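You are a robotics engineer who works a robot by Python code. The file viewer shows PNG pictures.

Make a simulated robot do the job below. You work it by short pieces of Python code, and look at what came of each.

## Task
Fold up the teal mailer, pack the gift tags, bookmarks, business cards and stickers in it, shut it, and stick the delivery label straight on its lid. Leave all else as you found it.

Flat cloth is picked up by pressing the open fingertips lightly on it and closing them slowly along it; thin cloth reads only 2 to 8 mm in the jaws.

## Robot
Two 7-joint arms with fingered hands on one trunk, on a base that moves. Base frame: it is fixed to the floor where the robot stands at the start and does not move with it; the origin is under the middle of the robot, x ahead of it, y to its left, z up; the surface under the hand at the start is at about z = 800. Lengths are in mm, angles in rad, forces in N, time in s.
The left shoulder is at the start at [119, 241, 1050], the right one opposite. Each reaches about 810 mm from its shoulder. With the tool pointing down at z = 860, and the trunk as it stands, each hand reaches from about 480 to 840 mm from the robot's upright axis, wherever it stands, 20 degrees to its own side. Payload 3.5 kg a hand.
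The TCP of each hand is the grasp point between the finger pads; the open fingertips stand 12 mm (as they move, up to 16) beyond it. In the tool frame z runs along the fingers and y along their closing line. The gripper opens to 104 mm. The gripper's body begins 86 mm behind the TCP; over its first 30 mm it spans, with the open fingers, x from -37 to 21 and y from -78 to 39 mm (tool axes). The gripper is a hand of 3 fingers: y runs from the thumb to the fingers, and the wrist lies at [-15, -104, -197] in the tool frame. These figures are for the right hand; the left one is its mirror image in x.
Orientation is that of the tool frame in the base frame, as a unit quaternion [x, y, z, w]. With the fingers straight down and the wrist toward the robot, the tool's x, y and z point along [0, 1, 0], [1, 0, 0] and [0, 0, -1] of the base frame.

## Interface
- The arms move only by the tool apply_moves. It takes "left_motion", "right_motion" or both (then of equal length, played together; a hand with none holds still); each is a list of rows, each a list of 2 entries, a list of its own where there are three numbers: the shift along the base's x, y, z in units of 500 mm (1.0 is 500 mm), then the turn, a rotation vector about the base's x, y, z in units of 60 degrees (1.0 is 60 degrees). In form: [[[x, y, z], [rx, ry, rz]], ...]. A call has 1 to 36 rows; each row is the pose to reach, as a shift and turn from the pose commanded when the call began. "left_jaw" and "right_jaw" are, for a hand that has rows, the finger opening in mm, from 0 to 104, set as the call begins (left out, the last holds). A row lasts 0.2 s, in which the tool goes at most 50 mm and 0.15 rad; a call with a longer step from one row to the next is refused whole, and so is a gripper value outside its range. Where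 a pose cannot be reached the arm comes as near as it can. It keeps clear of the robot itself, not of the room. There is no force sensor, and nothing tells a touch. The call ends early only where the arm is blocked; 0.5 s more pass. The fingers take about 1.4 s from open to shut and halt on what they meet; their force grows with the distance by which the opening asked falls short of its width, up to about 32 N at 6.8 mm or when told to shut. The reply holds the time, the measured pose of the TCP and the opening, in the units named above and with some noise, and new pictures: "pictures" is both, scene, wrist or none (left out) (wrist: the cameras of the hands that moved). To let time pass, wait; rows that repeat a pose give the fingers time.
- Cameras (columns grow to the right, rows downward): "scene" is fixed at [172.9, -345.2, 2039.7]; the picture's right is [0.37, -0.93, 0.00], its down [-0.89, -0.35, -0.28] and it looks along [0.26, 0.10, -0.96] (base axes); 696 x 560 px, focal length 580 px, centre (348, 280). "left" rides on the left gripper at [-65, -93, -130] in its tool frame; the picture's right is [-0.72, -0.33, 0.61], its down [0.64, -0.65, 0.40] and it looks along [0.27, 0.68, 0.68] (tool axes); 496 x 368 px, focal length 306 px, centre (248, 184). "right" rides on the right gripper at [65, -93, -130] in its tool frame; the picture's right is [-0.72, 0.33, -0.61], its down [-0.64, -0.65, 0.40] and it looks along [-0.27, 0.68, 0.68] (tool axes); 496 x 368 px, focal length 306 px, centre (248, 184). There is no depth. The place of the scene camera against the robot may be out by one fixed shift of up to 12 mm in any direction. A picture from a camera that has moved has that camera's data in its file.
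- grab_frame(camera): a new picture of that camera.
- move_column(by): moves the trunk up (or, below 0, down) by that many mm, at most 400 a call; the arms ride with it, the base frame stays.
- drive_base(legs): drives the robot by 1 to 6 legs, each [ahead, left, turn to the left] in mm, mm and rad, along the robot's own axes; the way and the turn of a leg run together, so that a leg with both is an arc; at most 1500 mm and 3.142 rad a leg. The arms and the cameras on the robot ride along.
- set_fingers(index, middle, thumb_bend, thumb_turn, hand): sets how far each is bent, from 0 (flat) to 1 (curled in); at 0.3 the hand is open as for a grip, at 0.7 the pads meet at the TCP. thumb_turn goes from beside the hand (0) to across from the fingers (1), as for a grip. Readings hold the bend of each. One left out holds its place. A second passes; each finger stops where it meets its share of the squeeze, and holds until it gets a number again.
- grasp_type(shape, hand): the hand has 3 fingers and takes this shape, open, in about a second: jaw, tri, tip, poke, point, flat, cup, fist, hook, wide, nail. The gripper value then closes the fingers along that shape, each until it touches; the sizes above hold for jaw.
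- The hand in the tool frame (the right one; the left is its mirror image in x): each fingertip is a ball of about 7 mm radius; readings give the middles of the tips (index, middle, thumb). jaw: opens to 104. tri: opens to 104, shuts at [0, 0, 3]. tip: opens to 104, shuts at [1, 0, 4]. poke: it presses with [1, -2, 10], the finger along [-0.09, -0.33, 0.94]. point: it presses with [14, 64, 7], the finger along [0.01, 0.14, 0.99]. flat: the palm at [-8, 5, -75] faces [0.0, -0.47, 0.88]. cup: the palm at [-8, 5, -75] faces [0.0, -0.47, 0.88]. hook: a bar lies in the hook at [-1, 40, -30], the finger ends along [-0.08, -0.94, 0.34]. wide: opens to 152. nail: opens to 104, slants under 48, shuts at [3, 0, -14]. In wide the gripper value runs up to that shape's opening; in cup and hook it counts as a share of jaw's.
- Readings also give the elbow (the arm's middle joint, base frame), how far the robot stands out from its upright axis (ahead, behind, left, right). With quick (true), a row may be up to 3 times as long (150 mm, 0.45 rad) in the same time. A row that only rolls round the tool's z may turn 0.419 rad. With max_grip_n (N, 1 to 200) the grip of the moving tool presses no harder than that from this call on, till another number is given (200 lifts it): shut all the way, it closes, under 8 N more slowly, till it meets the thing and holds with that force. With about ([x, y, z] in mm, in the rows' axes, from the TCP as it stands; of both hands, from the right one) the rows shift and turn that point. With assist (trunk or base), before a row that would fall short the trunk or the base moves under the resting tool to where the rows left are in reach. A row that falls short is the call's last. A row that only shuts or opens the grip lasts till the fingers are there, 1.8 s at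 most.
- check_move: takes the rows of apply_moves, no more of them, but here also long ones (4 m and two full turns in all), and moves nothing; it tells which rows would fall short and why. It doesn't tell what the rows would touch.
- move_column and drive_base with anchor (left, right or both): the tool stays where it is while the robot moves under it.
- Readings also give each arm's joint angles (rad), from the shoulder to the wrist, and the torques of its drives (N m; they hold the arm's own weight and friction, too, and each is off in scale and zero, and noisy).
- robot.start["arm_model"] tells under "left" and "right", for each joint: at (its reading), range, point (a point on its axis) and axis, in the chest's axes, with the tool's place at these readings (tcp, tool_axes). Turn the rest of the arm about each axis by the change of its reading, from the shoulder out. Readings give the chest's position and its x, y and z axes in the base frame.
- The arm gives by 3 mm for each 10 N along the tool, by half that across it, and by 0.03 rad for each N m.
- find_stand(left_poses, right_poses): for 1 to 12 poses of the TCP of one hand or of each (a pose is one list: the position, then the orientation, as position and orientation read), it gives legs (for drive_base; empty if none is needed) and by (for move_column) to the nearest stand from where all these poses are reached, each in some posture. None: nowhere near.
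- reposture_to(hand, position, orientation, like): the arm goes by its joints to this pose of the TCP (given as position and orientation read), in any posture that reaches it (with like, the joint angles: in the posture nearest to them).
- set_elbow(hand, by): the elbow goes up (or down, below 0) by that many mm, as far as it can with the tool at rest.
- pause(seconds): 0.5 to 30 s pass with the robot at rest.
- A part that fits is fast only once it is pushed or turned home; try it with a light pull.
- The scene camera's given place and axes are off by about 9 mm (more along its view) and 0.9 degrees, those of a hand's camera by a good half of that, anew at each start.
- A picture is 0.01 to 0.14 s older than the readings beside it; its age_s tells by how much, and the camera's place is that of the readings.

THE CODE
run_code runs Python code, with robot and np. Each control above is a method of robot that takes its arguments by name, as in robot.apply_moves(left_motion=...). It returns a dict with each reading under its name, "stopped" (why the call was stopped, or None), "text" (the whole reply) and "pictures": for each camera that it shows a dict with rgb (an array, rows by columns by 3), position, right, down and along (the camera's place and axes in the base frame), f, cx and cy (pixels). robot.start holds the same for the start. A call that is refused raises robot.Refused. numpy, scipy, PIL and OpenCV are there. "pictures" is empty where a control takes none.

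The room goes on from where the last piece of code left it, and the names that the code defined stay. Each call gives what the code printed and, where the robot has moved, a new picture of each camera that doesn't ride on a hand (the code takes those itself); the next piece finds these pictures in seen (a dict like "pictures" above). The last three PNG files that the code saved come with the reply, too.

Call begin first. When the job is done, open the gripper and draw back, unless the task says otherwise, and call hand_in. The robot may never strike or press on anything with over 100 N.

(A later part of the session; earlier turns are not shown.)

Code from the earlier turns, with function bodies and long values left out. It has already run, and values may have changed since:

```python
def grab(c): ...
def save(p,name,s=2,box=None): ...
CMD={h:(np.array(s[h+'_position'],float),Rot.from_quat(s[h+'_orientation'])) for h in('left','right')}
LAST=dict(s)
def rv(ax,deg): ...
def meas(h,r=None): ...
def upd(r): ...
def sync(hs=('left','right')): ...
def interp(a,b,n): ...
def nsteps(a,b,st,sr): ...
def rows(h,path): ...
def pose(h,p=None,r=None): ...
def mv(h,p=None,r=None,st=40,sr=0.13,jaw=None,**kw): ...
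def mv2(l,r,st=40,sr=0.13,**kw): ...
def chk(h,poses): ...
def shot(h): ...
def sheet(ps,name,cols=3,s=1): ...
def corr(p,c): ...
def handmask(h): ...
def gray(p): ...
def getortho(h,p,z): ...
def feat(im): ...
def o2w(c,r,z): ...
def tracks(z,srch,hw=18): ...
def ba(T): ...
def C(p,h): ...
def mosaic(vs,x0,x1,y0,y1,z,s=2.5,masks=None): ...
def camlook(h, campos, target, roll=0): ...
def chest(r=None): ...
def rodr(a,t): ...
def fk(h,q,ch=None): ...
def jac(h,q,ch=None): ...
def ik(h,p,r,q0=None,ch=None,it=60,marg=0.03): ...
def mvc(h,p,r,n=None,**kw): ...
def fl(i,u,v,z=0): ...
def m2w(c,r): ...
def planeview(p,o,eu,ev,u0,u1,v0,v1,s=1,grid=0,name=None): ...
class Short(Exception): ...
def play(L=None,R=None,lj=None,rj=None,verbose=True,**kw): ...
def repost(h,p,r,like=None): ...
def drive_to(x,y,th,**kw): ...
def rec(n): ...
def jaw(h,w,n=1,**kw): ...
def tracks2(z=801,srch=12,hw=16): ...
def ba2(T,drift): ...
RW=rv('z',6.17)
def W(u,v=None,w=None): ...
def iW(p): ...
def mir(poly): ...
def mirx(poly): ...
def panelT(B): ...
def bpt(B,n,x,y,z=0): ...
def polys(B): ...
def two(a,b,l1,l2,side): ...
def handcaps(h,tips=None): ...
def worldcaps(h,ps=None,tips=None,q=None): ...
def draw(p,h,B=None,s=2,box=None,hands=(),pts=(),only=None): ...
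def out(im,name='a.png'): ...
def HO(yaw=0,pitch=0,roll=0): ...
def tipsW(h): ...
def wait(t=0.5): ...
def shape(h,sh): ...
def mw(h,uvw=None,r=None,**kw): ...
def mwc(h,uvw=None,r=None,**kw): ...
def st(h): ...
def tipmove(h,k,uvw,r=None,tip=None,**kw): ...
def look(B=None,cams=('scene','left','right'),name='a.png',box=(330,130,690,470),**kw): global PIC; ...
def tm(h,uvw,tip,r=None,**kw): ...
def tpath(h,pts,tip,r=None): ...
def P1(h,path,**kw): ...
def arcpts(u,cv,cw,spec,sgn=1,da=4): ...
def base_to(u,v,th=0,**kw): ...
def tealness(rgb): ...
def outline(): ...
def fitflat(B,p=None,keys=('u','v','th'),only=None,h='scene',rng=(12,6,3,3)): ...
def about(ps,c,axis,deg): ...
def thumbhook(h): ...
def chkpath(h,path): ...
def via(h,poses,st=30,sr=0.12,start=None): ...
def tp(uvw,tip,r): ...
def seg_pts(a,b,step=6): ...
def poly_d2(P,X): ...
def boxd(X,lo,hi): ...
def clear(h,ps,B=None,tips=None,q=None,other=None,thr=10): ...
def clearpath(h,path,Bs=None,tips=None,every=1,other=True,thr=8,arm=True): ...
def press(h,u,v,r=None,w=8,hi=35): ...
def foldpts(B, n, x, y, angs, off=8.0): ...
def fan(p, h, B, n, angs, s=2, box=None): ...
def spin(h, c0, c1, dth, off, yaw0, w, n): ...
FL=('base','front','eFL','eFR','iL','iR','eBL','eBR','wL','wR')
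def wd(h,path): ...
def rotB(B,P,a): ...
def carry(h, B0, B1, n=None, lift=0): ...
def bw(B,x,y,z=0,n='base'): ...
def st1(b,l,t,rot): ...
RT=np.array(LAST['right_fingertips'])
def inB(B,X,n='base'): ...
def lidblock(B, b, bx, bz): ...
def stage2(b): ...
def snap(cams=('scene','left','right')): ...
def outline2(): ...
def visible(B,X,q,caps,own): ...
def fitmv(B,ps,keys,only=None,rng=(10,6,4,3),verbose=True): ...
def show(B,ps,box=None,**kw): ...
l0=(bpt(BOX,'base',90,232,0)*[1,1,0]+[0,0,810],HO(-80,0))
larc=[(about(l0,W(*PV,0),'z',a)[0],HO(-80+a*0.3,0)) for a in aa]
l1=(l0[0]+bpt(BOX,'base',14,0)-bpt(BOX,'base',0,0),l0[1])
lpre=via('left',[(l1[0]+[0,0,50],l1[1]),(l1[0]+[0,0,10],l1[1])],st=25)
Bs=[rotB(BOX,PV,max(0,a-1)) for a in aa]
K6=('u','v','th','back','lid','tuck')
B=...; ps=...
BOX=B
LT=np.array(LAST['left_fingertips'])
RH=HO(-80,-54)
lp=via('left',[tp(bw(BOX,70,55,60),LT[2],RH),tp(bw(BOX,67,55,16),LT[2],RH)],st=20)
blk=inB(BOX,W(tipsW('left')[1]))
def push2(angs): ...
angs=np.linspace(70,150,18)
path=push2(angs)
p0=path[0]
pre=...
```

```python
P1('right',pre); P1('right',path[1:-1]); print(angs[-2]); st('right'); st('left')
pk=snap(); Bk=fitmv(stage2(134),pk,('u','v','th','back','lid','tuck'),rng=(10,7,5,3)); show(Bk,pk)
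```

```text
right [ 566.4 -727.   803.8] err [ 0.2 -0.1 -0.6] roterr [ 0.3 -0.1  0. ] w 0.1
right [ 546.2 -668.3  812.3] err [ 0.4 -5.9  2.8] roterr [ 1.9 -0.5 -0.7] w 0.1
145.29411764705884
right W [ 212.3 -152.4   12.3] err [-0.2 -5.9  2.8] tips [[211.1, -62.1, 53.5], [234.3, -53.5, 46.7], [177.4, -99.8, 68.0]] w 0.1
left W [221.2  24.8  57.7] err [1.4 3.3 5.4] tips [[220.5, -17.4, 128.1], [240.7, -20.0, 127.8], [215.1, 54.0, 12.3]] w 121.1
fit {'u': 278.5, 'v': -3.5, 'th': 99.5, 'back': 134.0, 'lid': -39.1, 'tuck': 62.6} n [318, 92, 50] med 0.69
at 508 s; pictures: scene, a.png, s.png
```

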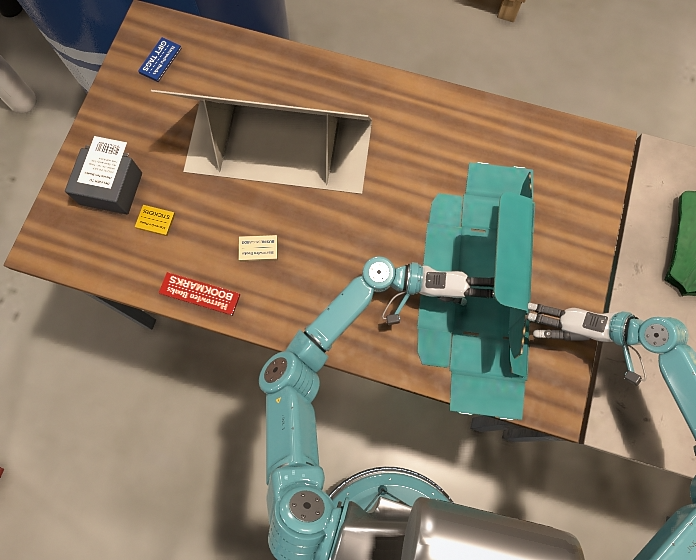

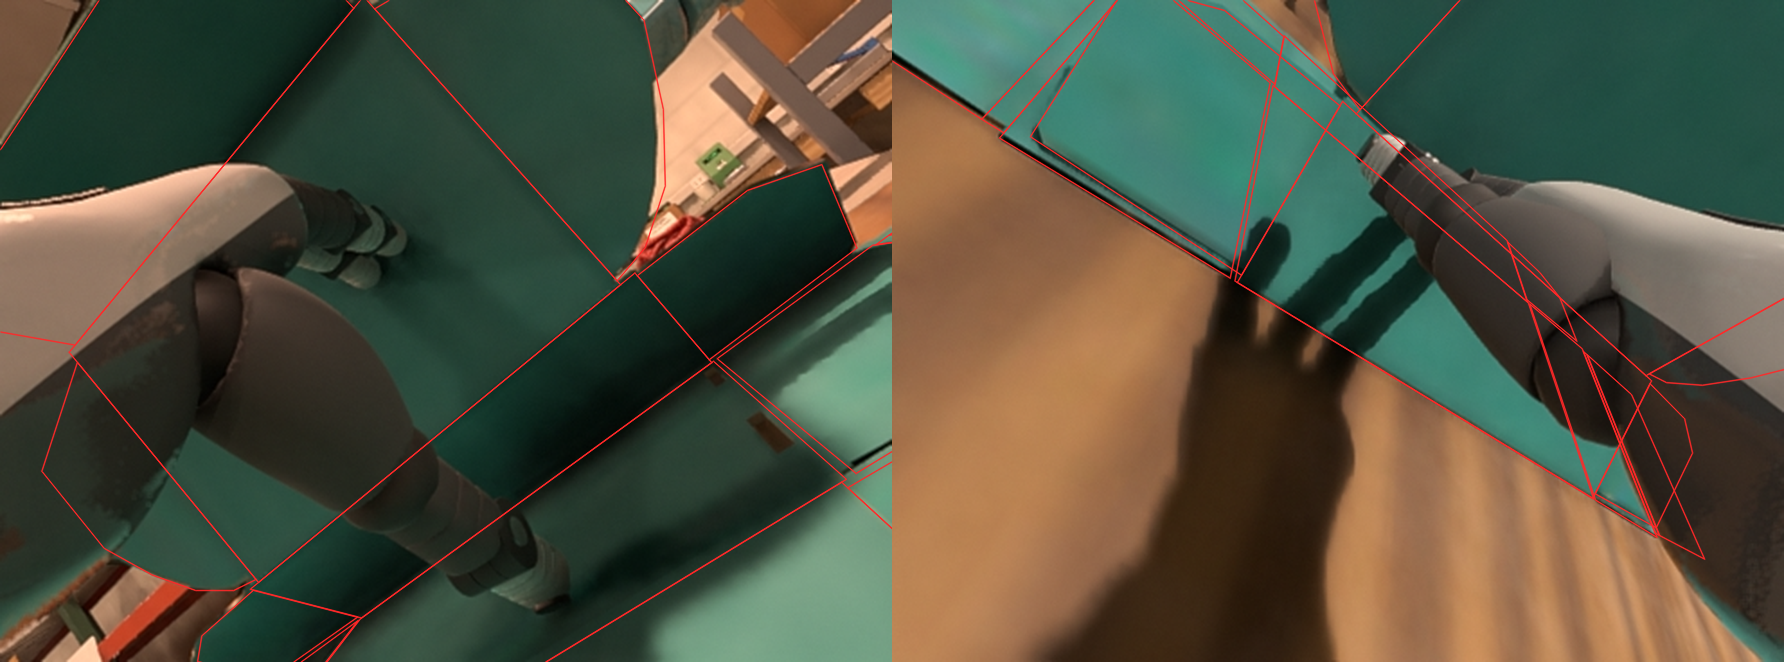

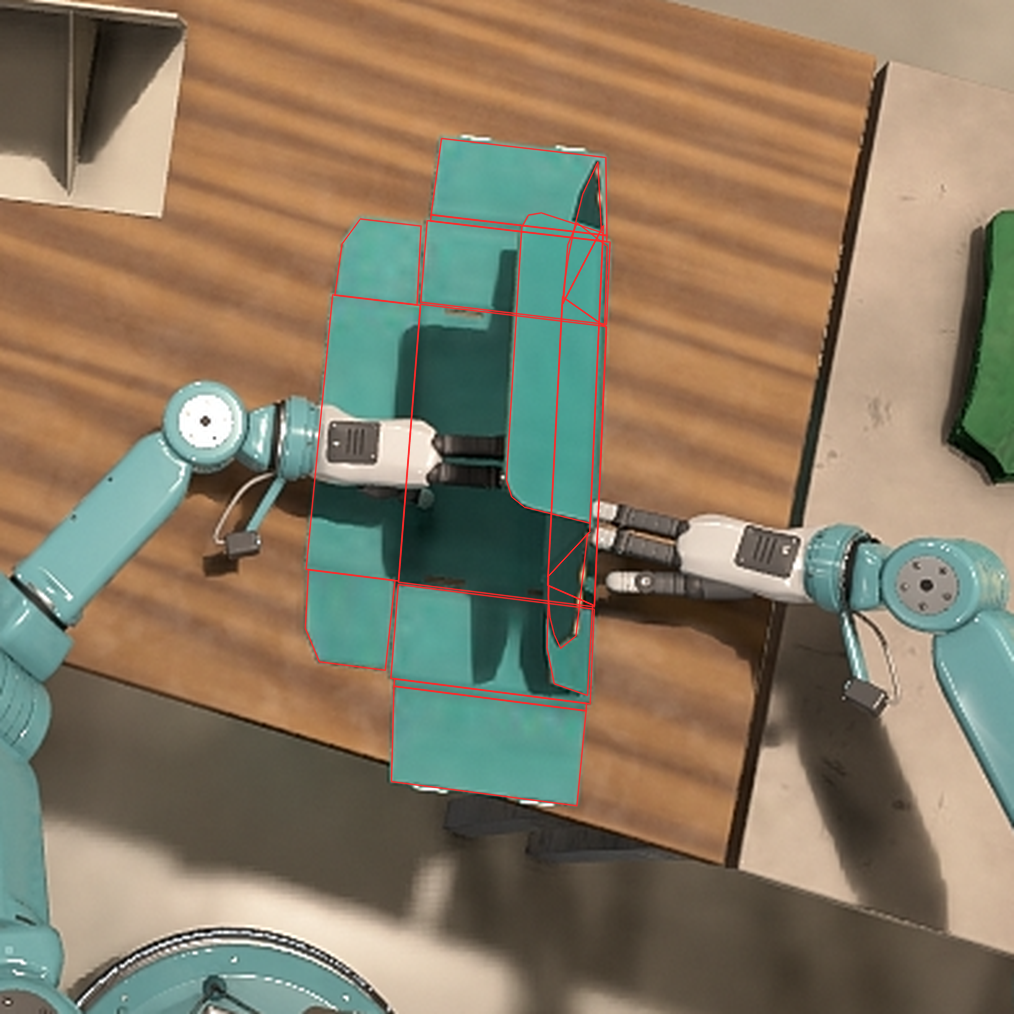

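```python
P1('right',push2([147,149.5])); pk=snap(); Bk=fitmv(Bk,pk,K6,rng=(7,5,3))
P1('right',path[-2::-1]); mv('right',CMD['right'][0]+RW.apply(rv('z',84).apply([-60,0,10])),verbose=False)
ps=snap(); B=dict(Bk);B.update(back=91,lid=-19)
BOX=fitmv(B,ps,K6); show(BOX,ps)
```

```text
right [ 546.6 -665.3  809.3] err [ 1.6 -5.8  3.3] roterr [ 2.1 -0.5 -0.7] w 0.1
fit {'u': 279.9, 'v': 0.5, 'th': 100.3, 'back': 134.7, 'lid': -42.6, 'tuck': 65.1} n [294, 99, 57] med 0.83
right [ 567.8 -727.3  804.8] err [ 1.6 -0.4  0.4] roterr [ 0.1 -0.   0.1] w 0.1
fit {'u': 280.2, 'v': -0.1, 'th': 100.2, 'back': 99.7, 'lid': -21.4, 'tuck': 31.0} n [346, 121, 38] med 0.82
at 514 s; pictures: scene, a.png, s.png
```

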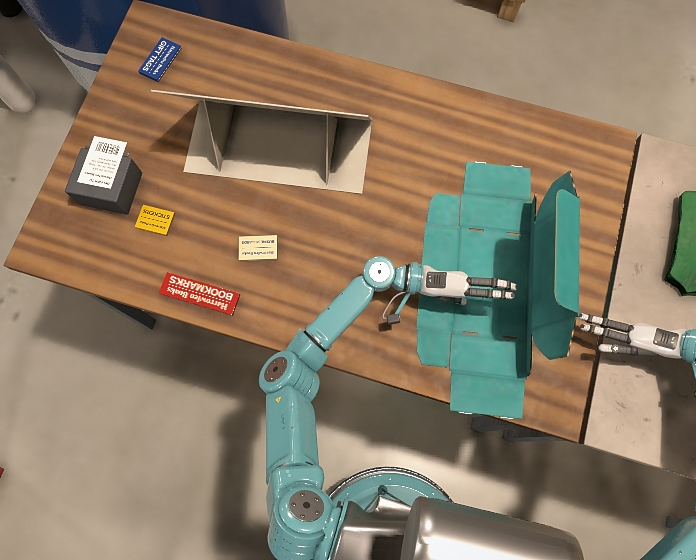

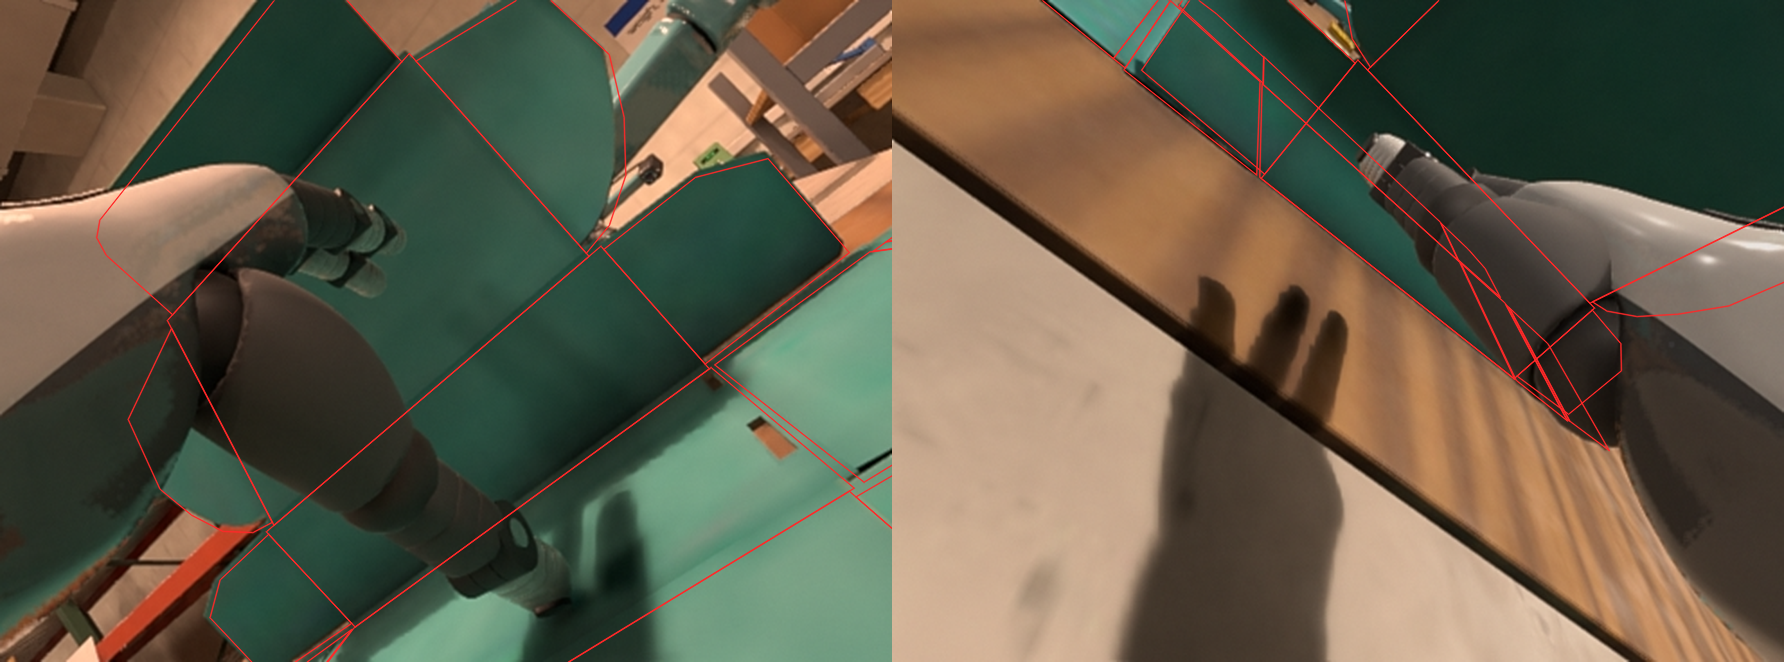

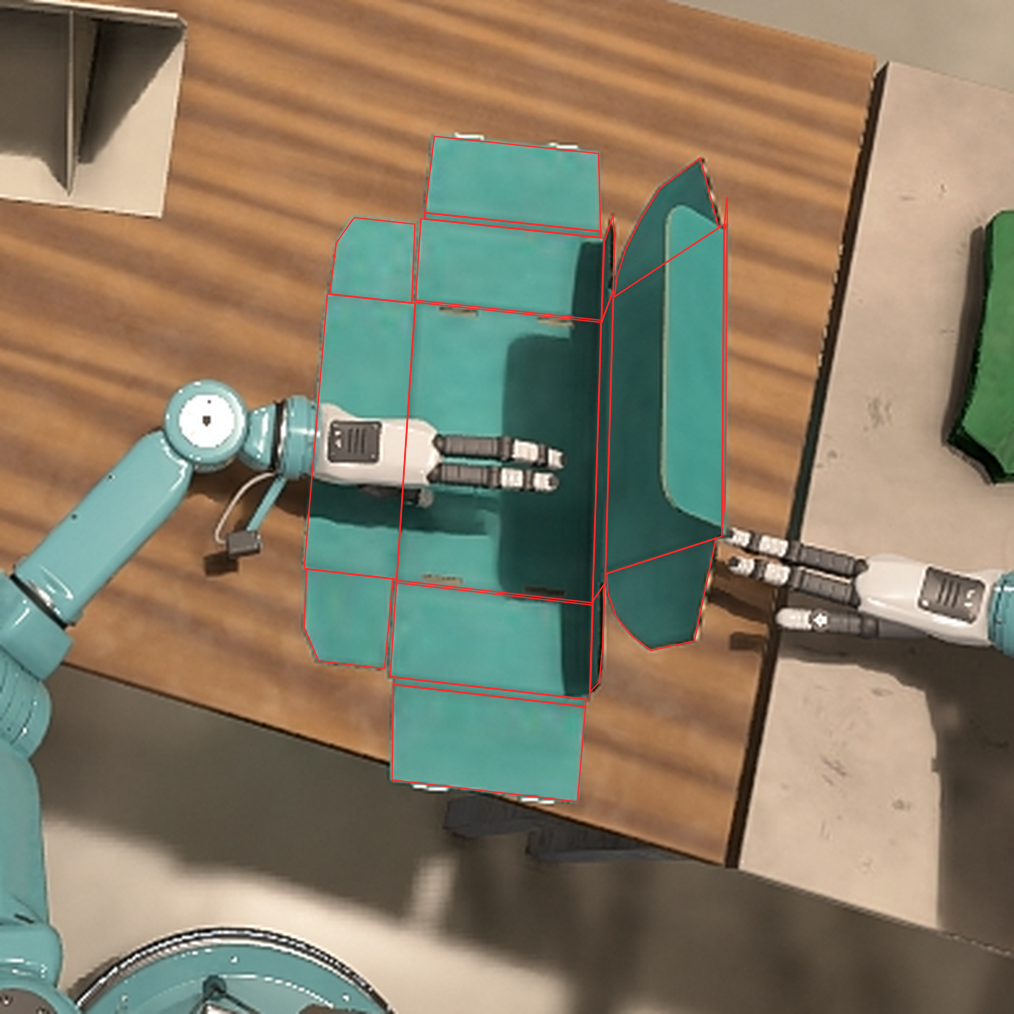

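```python
BOX['tuck']=63
mwc('right',iW(CMD['right'][0])+[-30,-40,130],HO(70,0),verbose=False); shape('right','jaw'); jaw('right',0)
mw('left',iW(CMD['left'][0])+[0,25,60],HO(-80,-35),st=20,verbose=False); shape('left','jaw'); jaw('left',0)
PV=bw(BOX,-35,30)[:2]; th0=BOX['th']; dth=180-th0
lpose=(W(*PV,7),HO(th0-180,-25))
lpre=via('left',[(lpose[0]+[0,0,60],lpose[1]),(lpose[0]+[0,0,14],lpose[1])],st=25)
r0=(bpt(BOX,'base',89,238,0)*[1,1,0]+[0,0,810],HO(20,0)); r1=(r0[0]+bpt(BOX,'base',14,0)-bpt(BOX,'base',0,0),r0[1])
aa=np.linspace(0,dth+1,32)[1:]
larc=[(lpose[0],HO(th0-180+a*0.7,-25)) for a in aa]; rarc=[(about(r0,W(*PV,0),'z',a)[0],HO(20+a*0.1,0)) for a in aa]; Bs=[rotB(BOX,PV,max(0,a-1)) for a in aa]
rpre=via('right',[(W(60,-330,150),HO(75,0)),(W(20,-120,100),HO(45,5)),(r1[0]+[0,0,50],r1[1]),(r1[0]+[0,0,10],r1[1])],st=30)
print(wd('left',lpre+larc),wd('right',rpre),wd('right',rarc),chkpath('left',lpre+larc),chkpath('right',rpre+rarc),Bs[-1])
clearpath('left',lpre,BOX,every=2,thr=15); clearpath('right',rpre,BOX,every=2,thr=25,other=worldcaps('left',lpose,q=ik('left',*lpose)[0]))
clearpath('left',larc,Bs,every=4,thr=15,other=None);clearpath('right',rarc,Bs,every=4,thr=15,other=worldcaps('left',larc[-1],q=ik('left',*larc[-1])[0]));
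```

```text
(441, 538) (259, 468) (234, 343) True True {'u': np.float64(221.89127809568447), 'v': np.float64(-9.834750809896626), 'th': np.float64(180.0), 'w': 1.5, 'rx': 0, 'ry': 0, 'oL': 0, 'sL': 0, 'iL': 0, 'tuck': 63, 'back': 99.66073731895334, 'lid': -21.411592679209466}
left clear: {'thtip-base': (6.0, 6), 'thtip-table': (8.2, 6), 'f0tip-base': (9.0, 6), 'f1tip-base': (9.4, 6), 'f0tip-table': (11.3, 6), 'f1tip-table': (11.6, 6), 'f1-back': (14.4, 6), 'f0-back': (14.8, 6)}
right clear: {'f1tip-table': (8.4, 21), 'f0tip-table': (8.6, 21), 'thtip-table': (10.4, 21), 'f1tip-iL': (13.4, 21), 'thtip-iL': (22.8, 21), 'f1tip-sL': (23.8, 21)}
left clear: {'thtip-base': (-8.0, 0), 'thtip-table': (-5.8, 0), 'f0tip-base': (-5.0, 0), 'f1tip-base': (-4.6, 0), 'f0tip-table': (-2.7, 0), 'f1tip-table': (-2.4, 0), 'f1-back': (13.6, 30)}
right clear: {'palm-o_fore': (-8.8, 0), 'f1tip-iL': (-3.9, 0), 'f0-o_fore': (-3.7, 0), 'f1tip-table': (-1.6, 0), 'f0tip-table': (-1.4, 0), 'f0tip-iL': (-0.4, 30), 'thtip-table': (0.4, 0), 'f1-o_fore': (1.8, 0), 'thtip-iL': (2.7, 0), 'palm-o_wr2': (10.5, 0), 'f0tip-sL': (12.9, 24)}
at 528 s; pictures: scene
```

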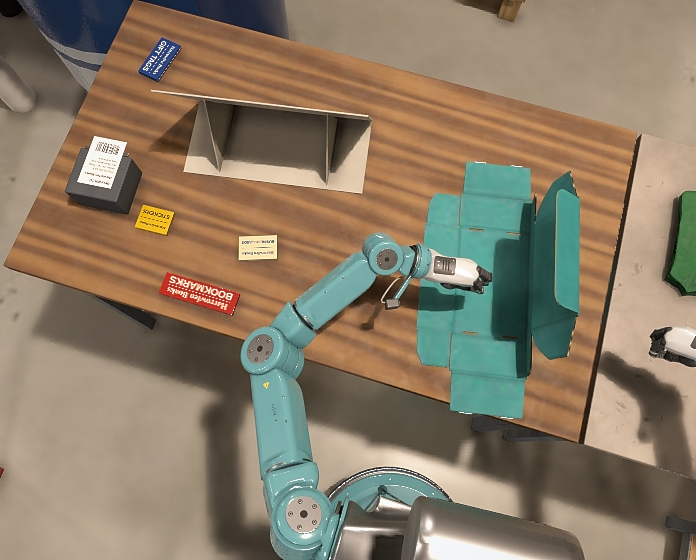

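```python
r0=(r0[0]+[0,0,0.5],HO(20,6)); r1=(r1[0]+[0,0,0.5],r0[1])
rarc=[(about(r0,W(*PV,0),'z',a)[0],HO(20+a*0.2,6)) for a in aa]
rpre=via('right',[(W(60,-330,150),HO(75,0)),(W(20,-120,100),HO(45,8)),(r1[0]+[0,0,50],r1[1]),(r1[0]+[0,0,10],r1[1])],st=30)
P1('left',lpre); P1('left',interp(lpre[-1],lpose,3)); st('left')
P1('right',rpre); P1('right',interp(rpre[-1],r1,2)); st('right')
play(L=[lpose]+larc[:15],R=[r0]+rarc[:15])
ps=snap(); B=fitmv(Bs[14],ps,K6,rng=(20,14,8,5,3)); show(B,ps)
```

```text
left [ 579.9 -552.8  821.6] err [ 1.4 -1.2  0.6] roterr [ 0.  -0.  -0.2] w 0.2
left [ 581.4 -553.9  813. ] err [ 2.9 -2.3  6. ] roterr [-0.3 -0.3 -0.1] w 0.2
left W [259.5 -42.4  13. ] err [ 2.7 -2.6  6. ] tips [[254.3, -44.8, 11.1], [270.7, -39.8, 11.1], [261.6, -42.6, 13.6]] w 0.2
right [ 340.  -477.3  819.8] err [ 0.   0.7 -0.7] roterr [0.  0.2 0. ] w 0.2
right [ 339.9 -477.7  811.6] err [-0.1  0.3  1.1] roterr [0.1 0.1 0. ] w 0.2
right W [27.6 59.3 11.6] err [-0.   0.3  1.1] tips [[30.7, 67.1, 7.1], [32.6, 49.9, 7.3], [25.6, 58.7, 9.7]] w 0.2
left [ 581.8 -553.8  813. ] err [ 3.3 -2.2  6. ] roterr [-0.3 -0.3 -0.2] w 0.2
right [ 355.8 -652.4  812.4] err [-2.7  0.3  1.9] roterr [ 0.5 -0.3 -0.2] w 0.2
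fit {'u': 280.9, 'v': -18.1, 'th': 130.2, 'back': 97.0, 'lid': 2.9, 'tuck': 48.3} n [223, 57, 83] med 0.55
at 540 s; pictures: scene, a.png, s.png
```

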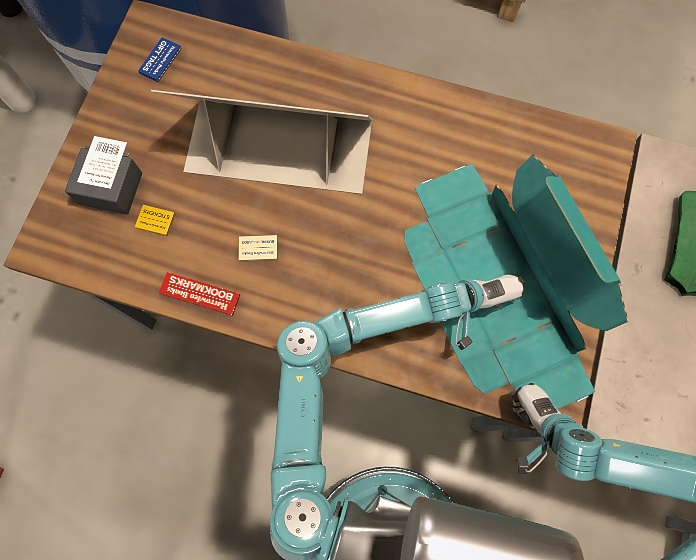

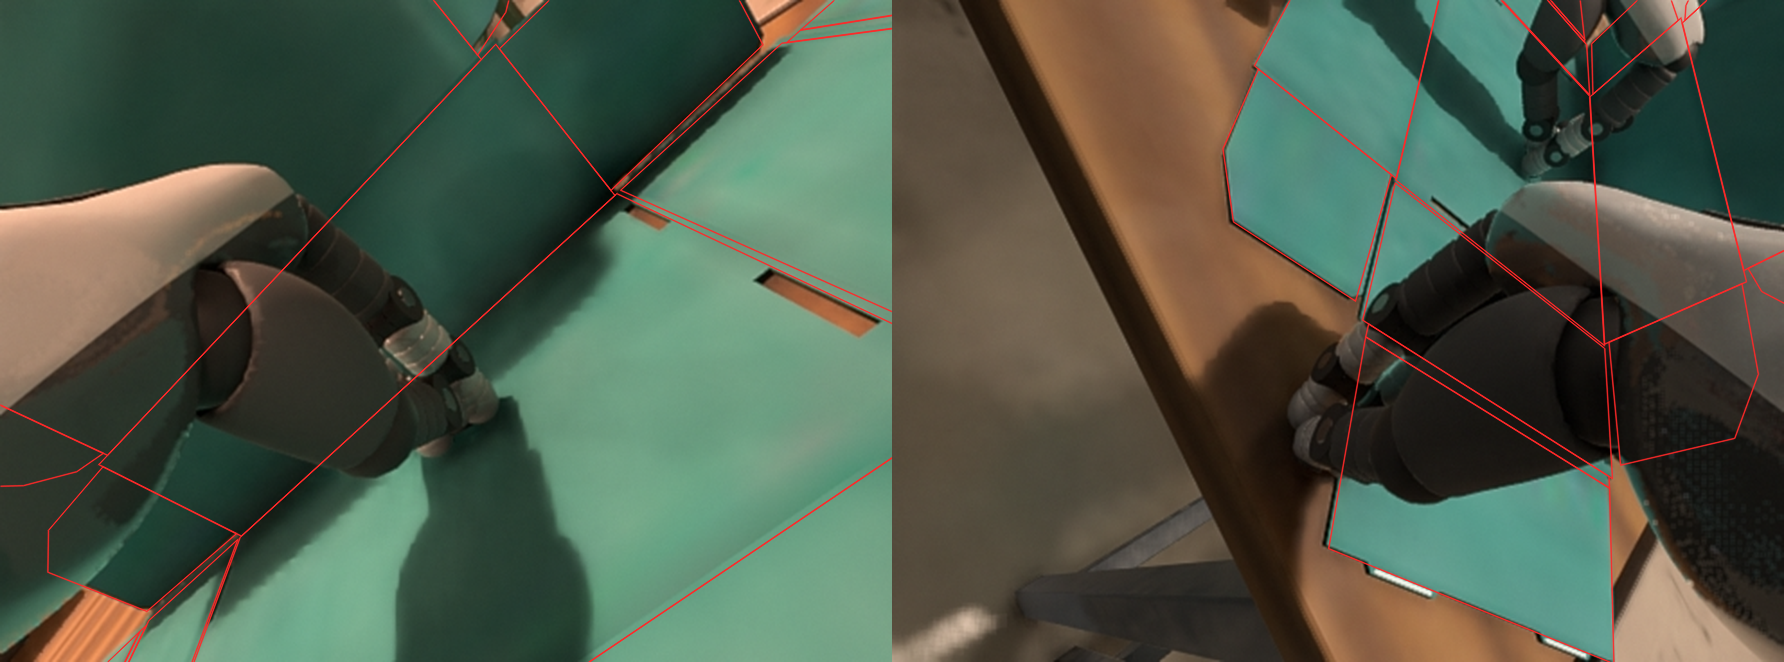

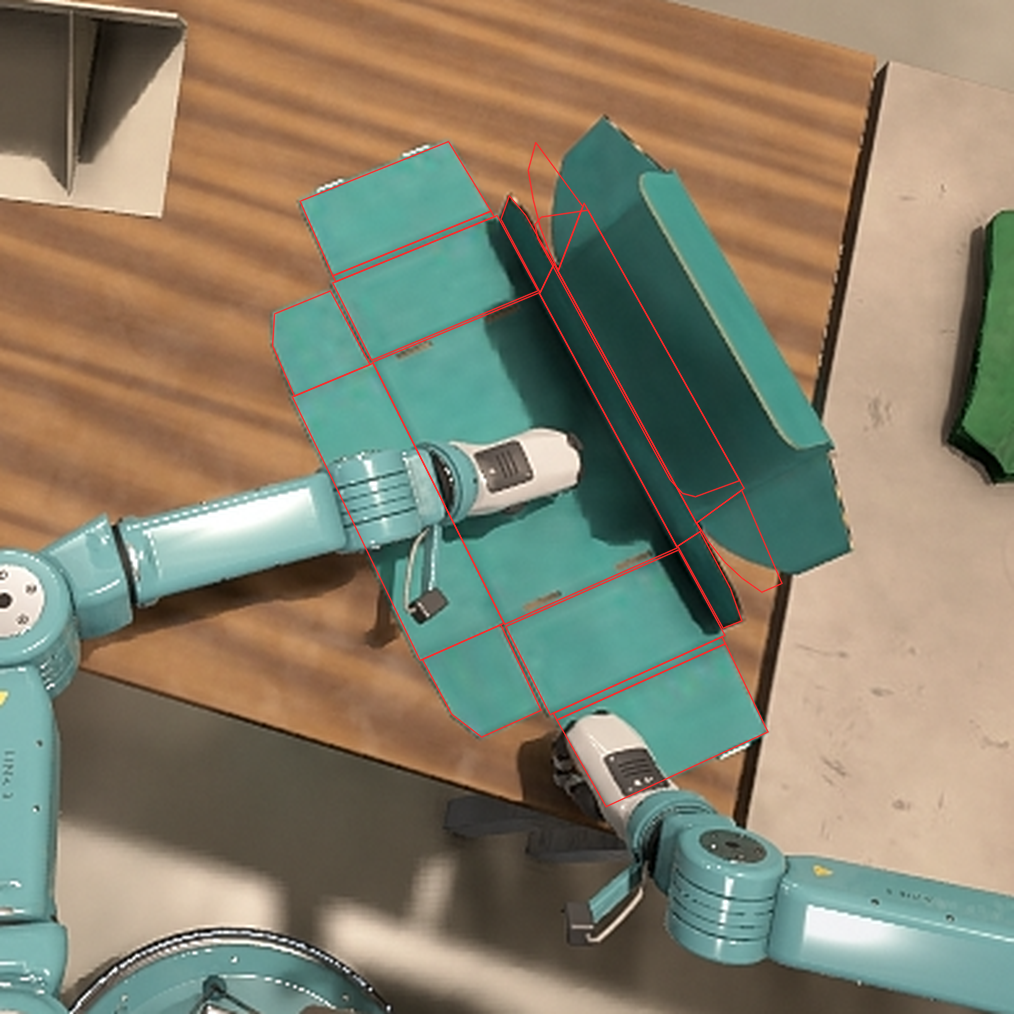

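```python
B.update(lid=-21,tuck=63); BOX=fitmv(B,ps,K6,rng=(6,4,3))
def pushspin(h,B,cb,dth,n,dyaw=0,dz=0):
    P=bw(B,*cb)[:2]; p0,r0=CMD[h]
    return [(about((p0,r0),W(*P,0),'z',a)[0]+[0,0,dz],rv('z',dyaw*a/dth+1e-9)*r0) for a in np.linspace(0,dth,n+1)[1:]],P
print(inB(BOX,meas('right')[0]))
rarc,P=pushspin('right',BOX,(-2,5),50,18,dyaw=-10,dz=0.5)
larc=interp(CMD['left'],(W(*PV,9),HO(-25,-25)),18)
print(iW(rarc[-1][0]),wd('right',rarc),chkpath('right',rarc))
play(L=larc,R=rarc)
ps=snap(); BOX=fitmv(rotB(BOX,P,49),ps,('u','v','th'),only=FL[:6],rng=(20,14,8,5)); BOX=fitmv(BOX,ps,K6,rng=(8,5,3)); show(BOX,ps)
```

```text
fit {'u': 281.0, 'v': -18.1, 'th': 130.2, 'back': 96.3, 'lid': -23.5, 'tuck': 68.2} n [308, 58, 84] med 0.52
[ 90.6 259.1  10.9]
[ 189.  -275.6   11. ] (256, 404) True
left [ 580.2 -551.9  812.7] err [ 1.7 -0.3  3.7] roterr [ 0.  -0.4  0.1] w 0.2
right [ 534.1 -792.1  812.3] err [-2.2  1.2  1.3] roterr [0.2 0.1 0.3] w 0.2
fit {'u': 302.9, 'v': -14.1, 'th': 173.2} n [120, 15, 28] med 0.61
fit {'u': 302.3, 'v': -14.7, 'th': 173.0, 'back': 94.9, 'lid': -24.3, 'tuck': 68.5} n [279, 85, 64] med 0.59
at 544 s; pictures: scene, a.png, s.png
```

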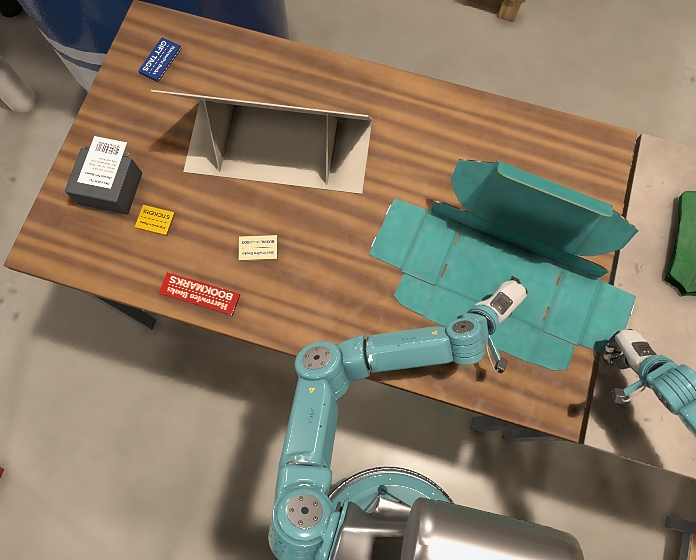

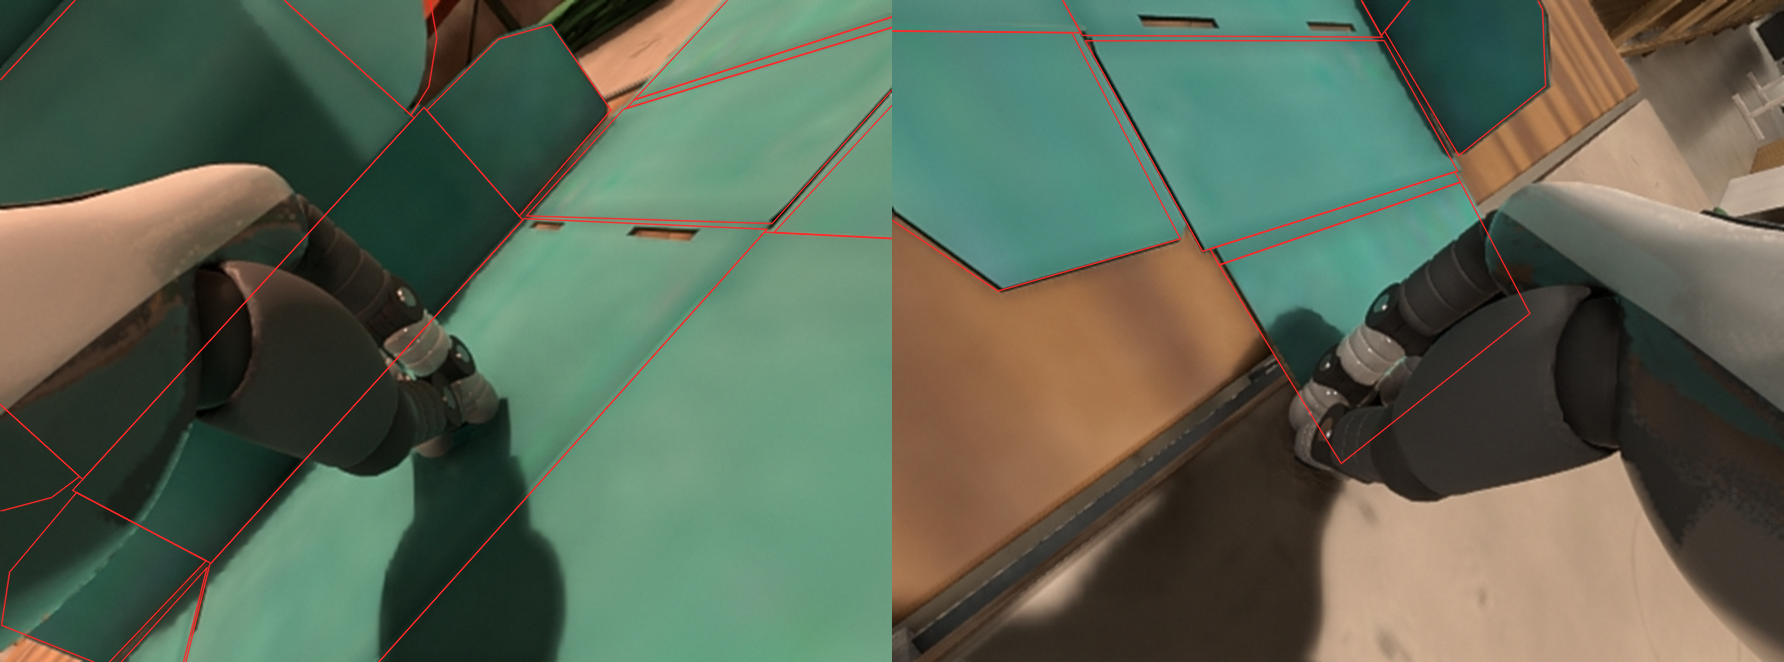

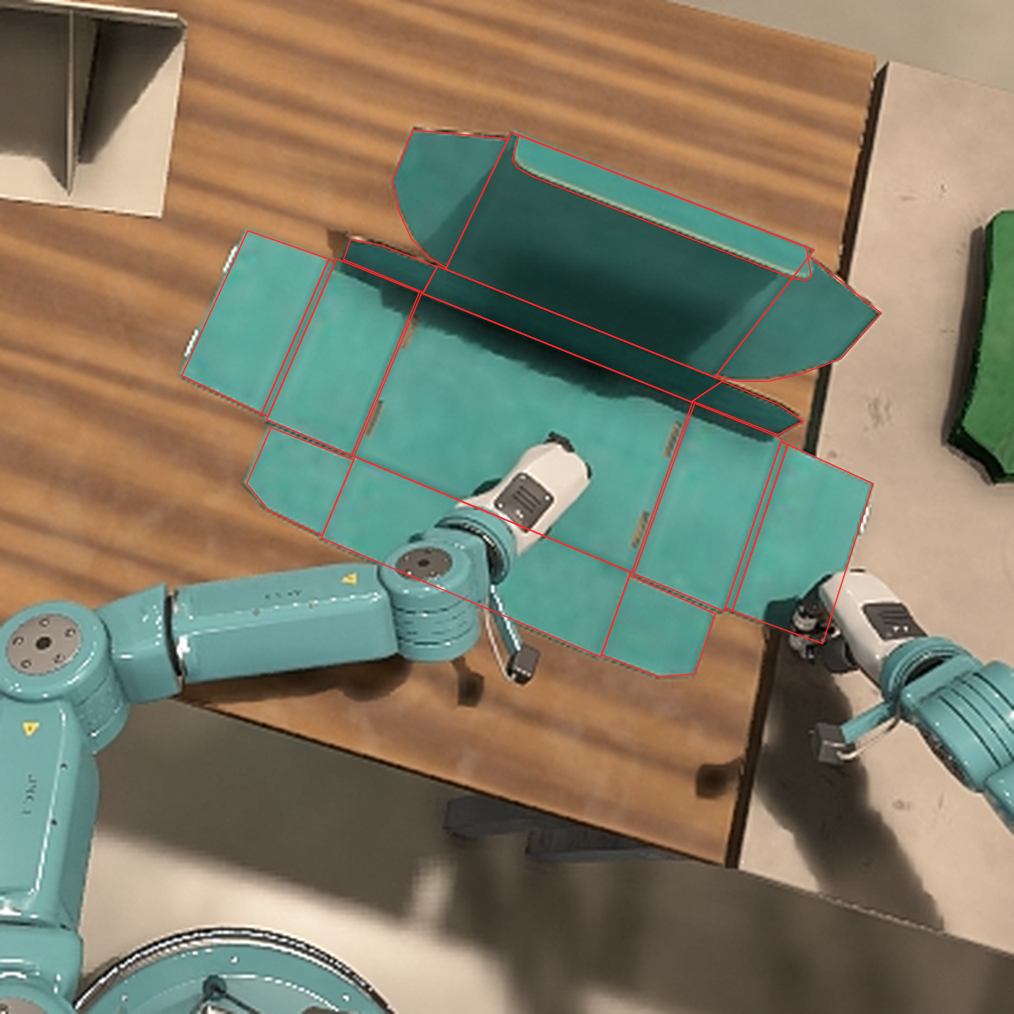

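```python
mw('right',iW(CMD['right'][0])+[-15,0,0],verbose=False); mw('right',iW(CMD['right'][0])+[0,0,90],verbose=False)
hp=bw(BOX,0,0); press('left',hp[0],hp[1],HO(-25,-25),w=6)
mw('left',[hp[0]-50,hp[1],6],st=6); 
ps=snap(); BOX=fitmv(BOX,ps,('u','v','th'),only=FL[:6],rng=(50,30,14,8,5)); show(BOX,ps)
```

```text
left W [304.6 -15.8  13. ] err [ 2.2 -1.1  7. ] tips [[303.5, -21.5, 11.1], [308.6, -4.0, 11.8], [307.5, -14.7, 14.8]] w 0.2
left [ 574.6 -528.5  811.7] err [ 3.4 -1.4  5.7] roterr [-0.1 -0.8 -0. ] w 0.2
fit {'u': 302.2, 'v': -14.1, 'th': 173.0} n [137, 11, 40] med 0.55
at 551 s; pictures: scene, a.png, s.png
```

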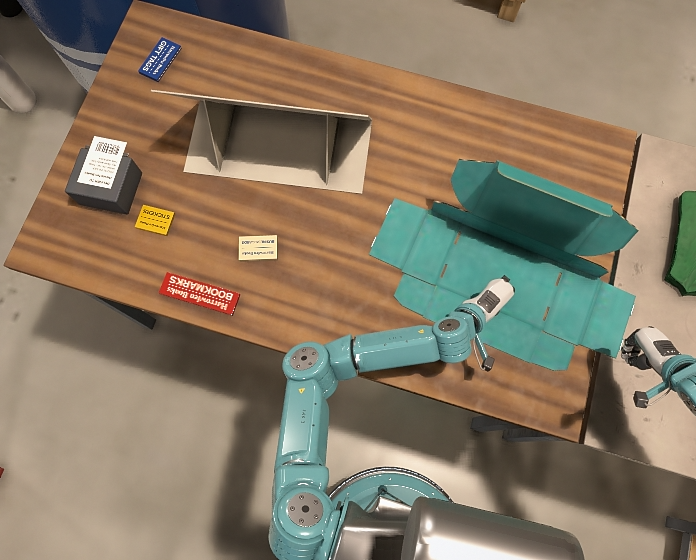

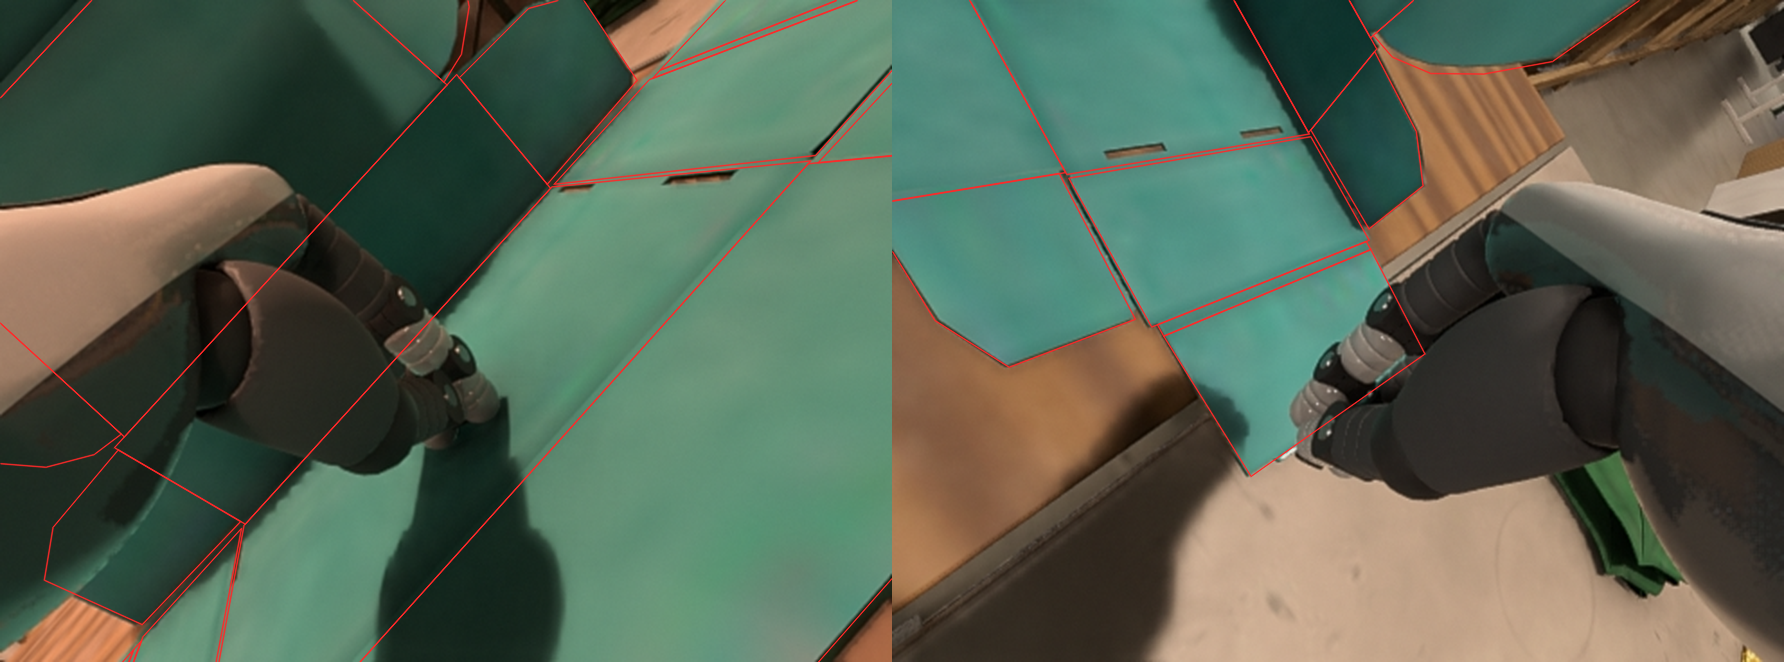

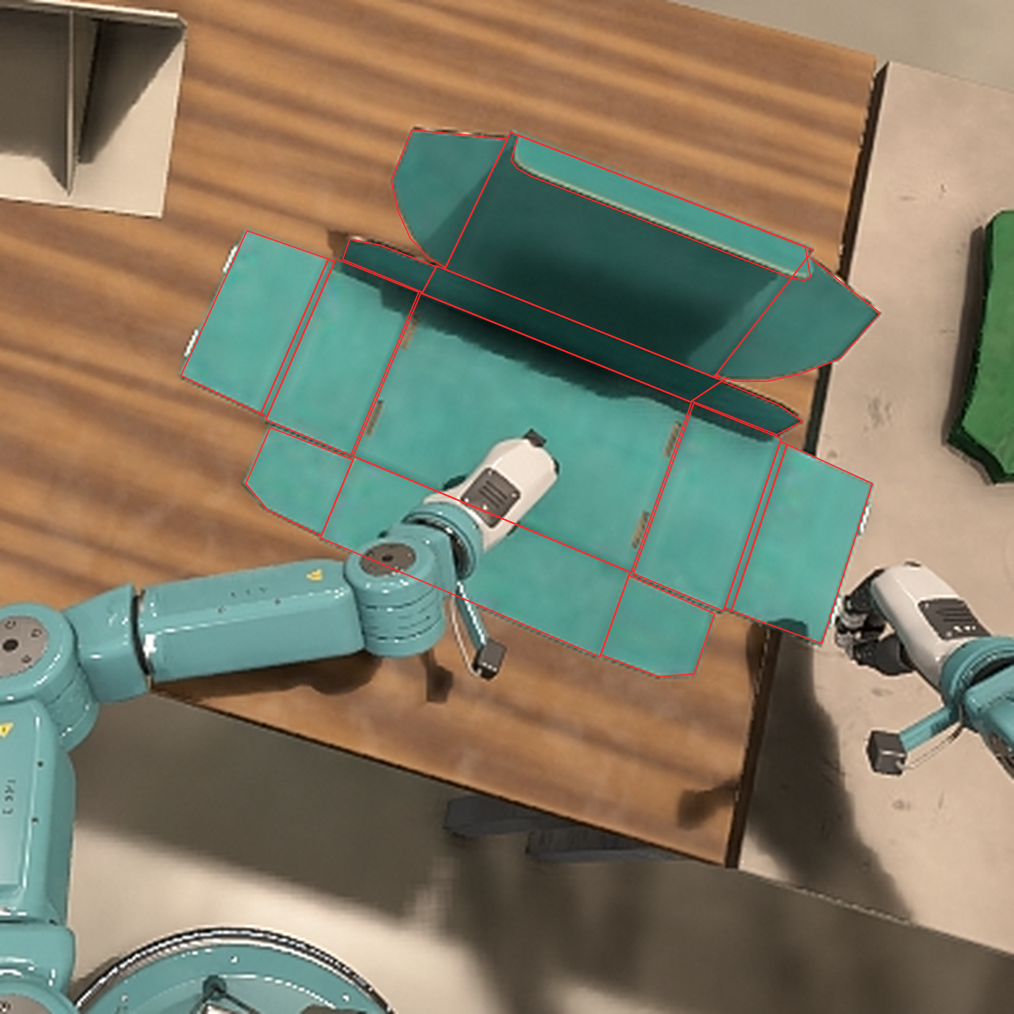

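```python
mw('left',iW(CMD['left'][0])+[0,0,70],verbose=False)
shape('left','poke');shape('right','poke'); wait()
PL=np.array(LAST['left_fingertips'][0]);PR=np.array(LAST['right_fingertips'][0]); print(PL,PR)
def hookpose(h,B,x,y,w,r):
    a=bw(B,x,y); return tp([a[0],a[1],w],PL if h=='left' else PR,r)
RL=HO(0,-18);RR=HO(0,-15)
lpre=via('left',[hookpose('left',BOX,20,-240,90,RL),hookpose('left',BOX,-98,-238,40,RL),hookpose('left',BOX,-98,-238,16,RL),hookpose('left',BOX,-98,-238,7.5,RL)],st=25)
rpre=via('right',[hookpose('right',BOX,-98,226,60,RR),hookpose('right',BOX,-98,226,16,RR),hookpose('right',BOX,-98,226,7.5,RR)],st=25)
print(wd('left',lpre),wd('right',rpre),chkpath('left',lpre),chkpath('right',rpre)); clearpath('left',lpre,BOX,thr=20);clearpath('right',rpre,BOX,thr=20);
```

```text
[-2.5 -0.3  2.9] [ 1.8 -1.7  2.6]
(406, 554) (400, 508) True True
left clear: {'f0tip-table': (-0.0, 18), 'f0tip-iR': (14.0, 18)}
right clear: {'f0tip-table': (-0.0, 11), 'f0tip-iL': (13.4, 11), 'thtip-eBL': (16.5, 10), 'f0tip-sL': (18.1, 11), 'palm-wL': (19.9, 8)}
at 559 s; pictures: scene
```

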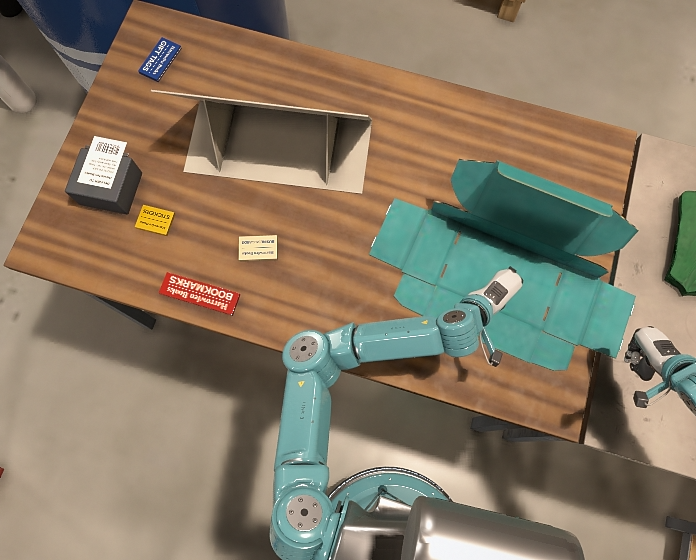

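```python
P1('left',lpre);P1('right',rpre); print(tipsW('left')[0],tipsW('right')[0])
B1=dict(BOX);B1.update(u=110,v=-8,th=180)
Bm=[{**BOX,**{k:BOX[k]+(B1[k]-BOX[k])*t for k in('u','v','th')}} for t in np.linspace(0,1,22)]
lp=[hookpose('left',b,-83,-238,7.5,RL) for b in Bm]; rp=[hookpose('right',b,-83,226,7.5,RR) for b in Bm]
lp=interp(CMD['left'],lp[0],2)+lp[1:]; rp=interp(CMD['right'],rp[0],2)+rp[1:]
print(wd('left',lp),wd('right',rp))
play(L=lp[:12],R=rp[:12])
ps=snap(); B=fitmv(Bm[10],ps,('u','v','th'),only=FL[:6],rng=(20,14,8,5)); show(B,ps)
```

```text
left [ 724.2 -283.5  808.2] err [ 2.9 -1.4 -2.2] roterr [ 0.  -0.1  0.1] w 0.2
right [ 716.  -749.7  812.9] err [-0.6  0.5  2.4] roterr [-0.1 -0.2  0.2] w 0.2
[433.  208.7   5.4] [ 373.6 -248.7    9.9]
(324, 547) (333, 502)
left [ 606.1 -284.6  810.5] err [ 5.  -0.4  0.1] roterr [-0.2 -0.4  0.2] w 0.2
right [ 622.6 -751.   811.3] err [-0.8  0.9  0.8] roterr [-0.1 -0.1  0.2] w 0.2
fit {'u': 218.9, 'v': -12.0, 'th': 176.2} n [99, 3, 1] med 0.31
at 570 s; pictures: scene, a.png, s.png
```

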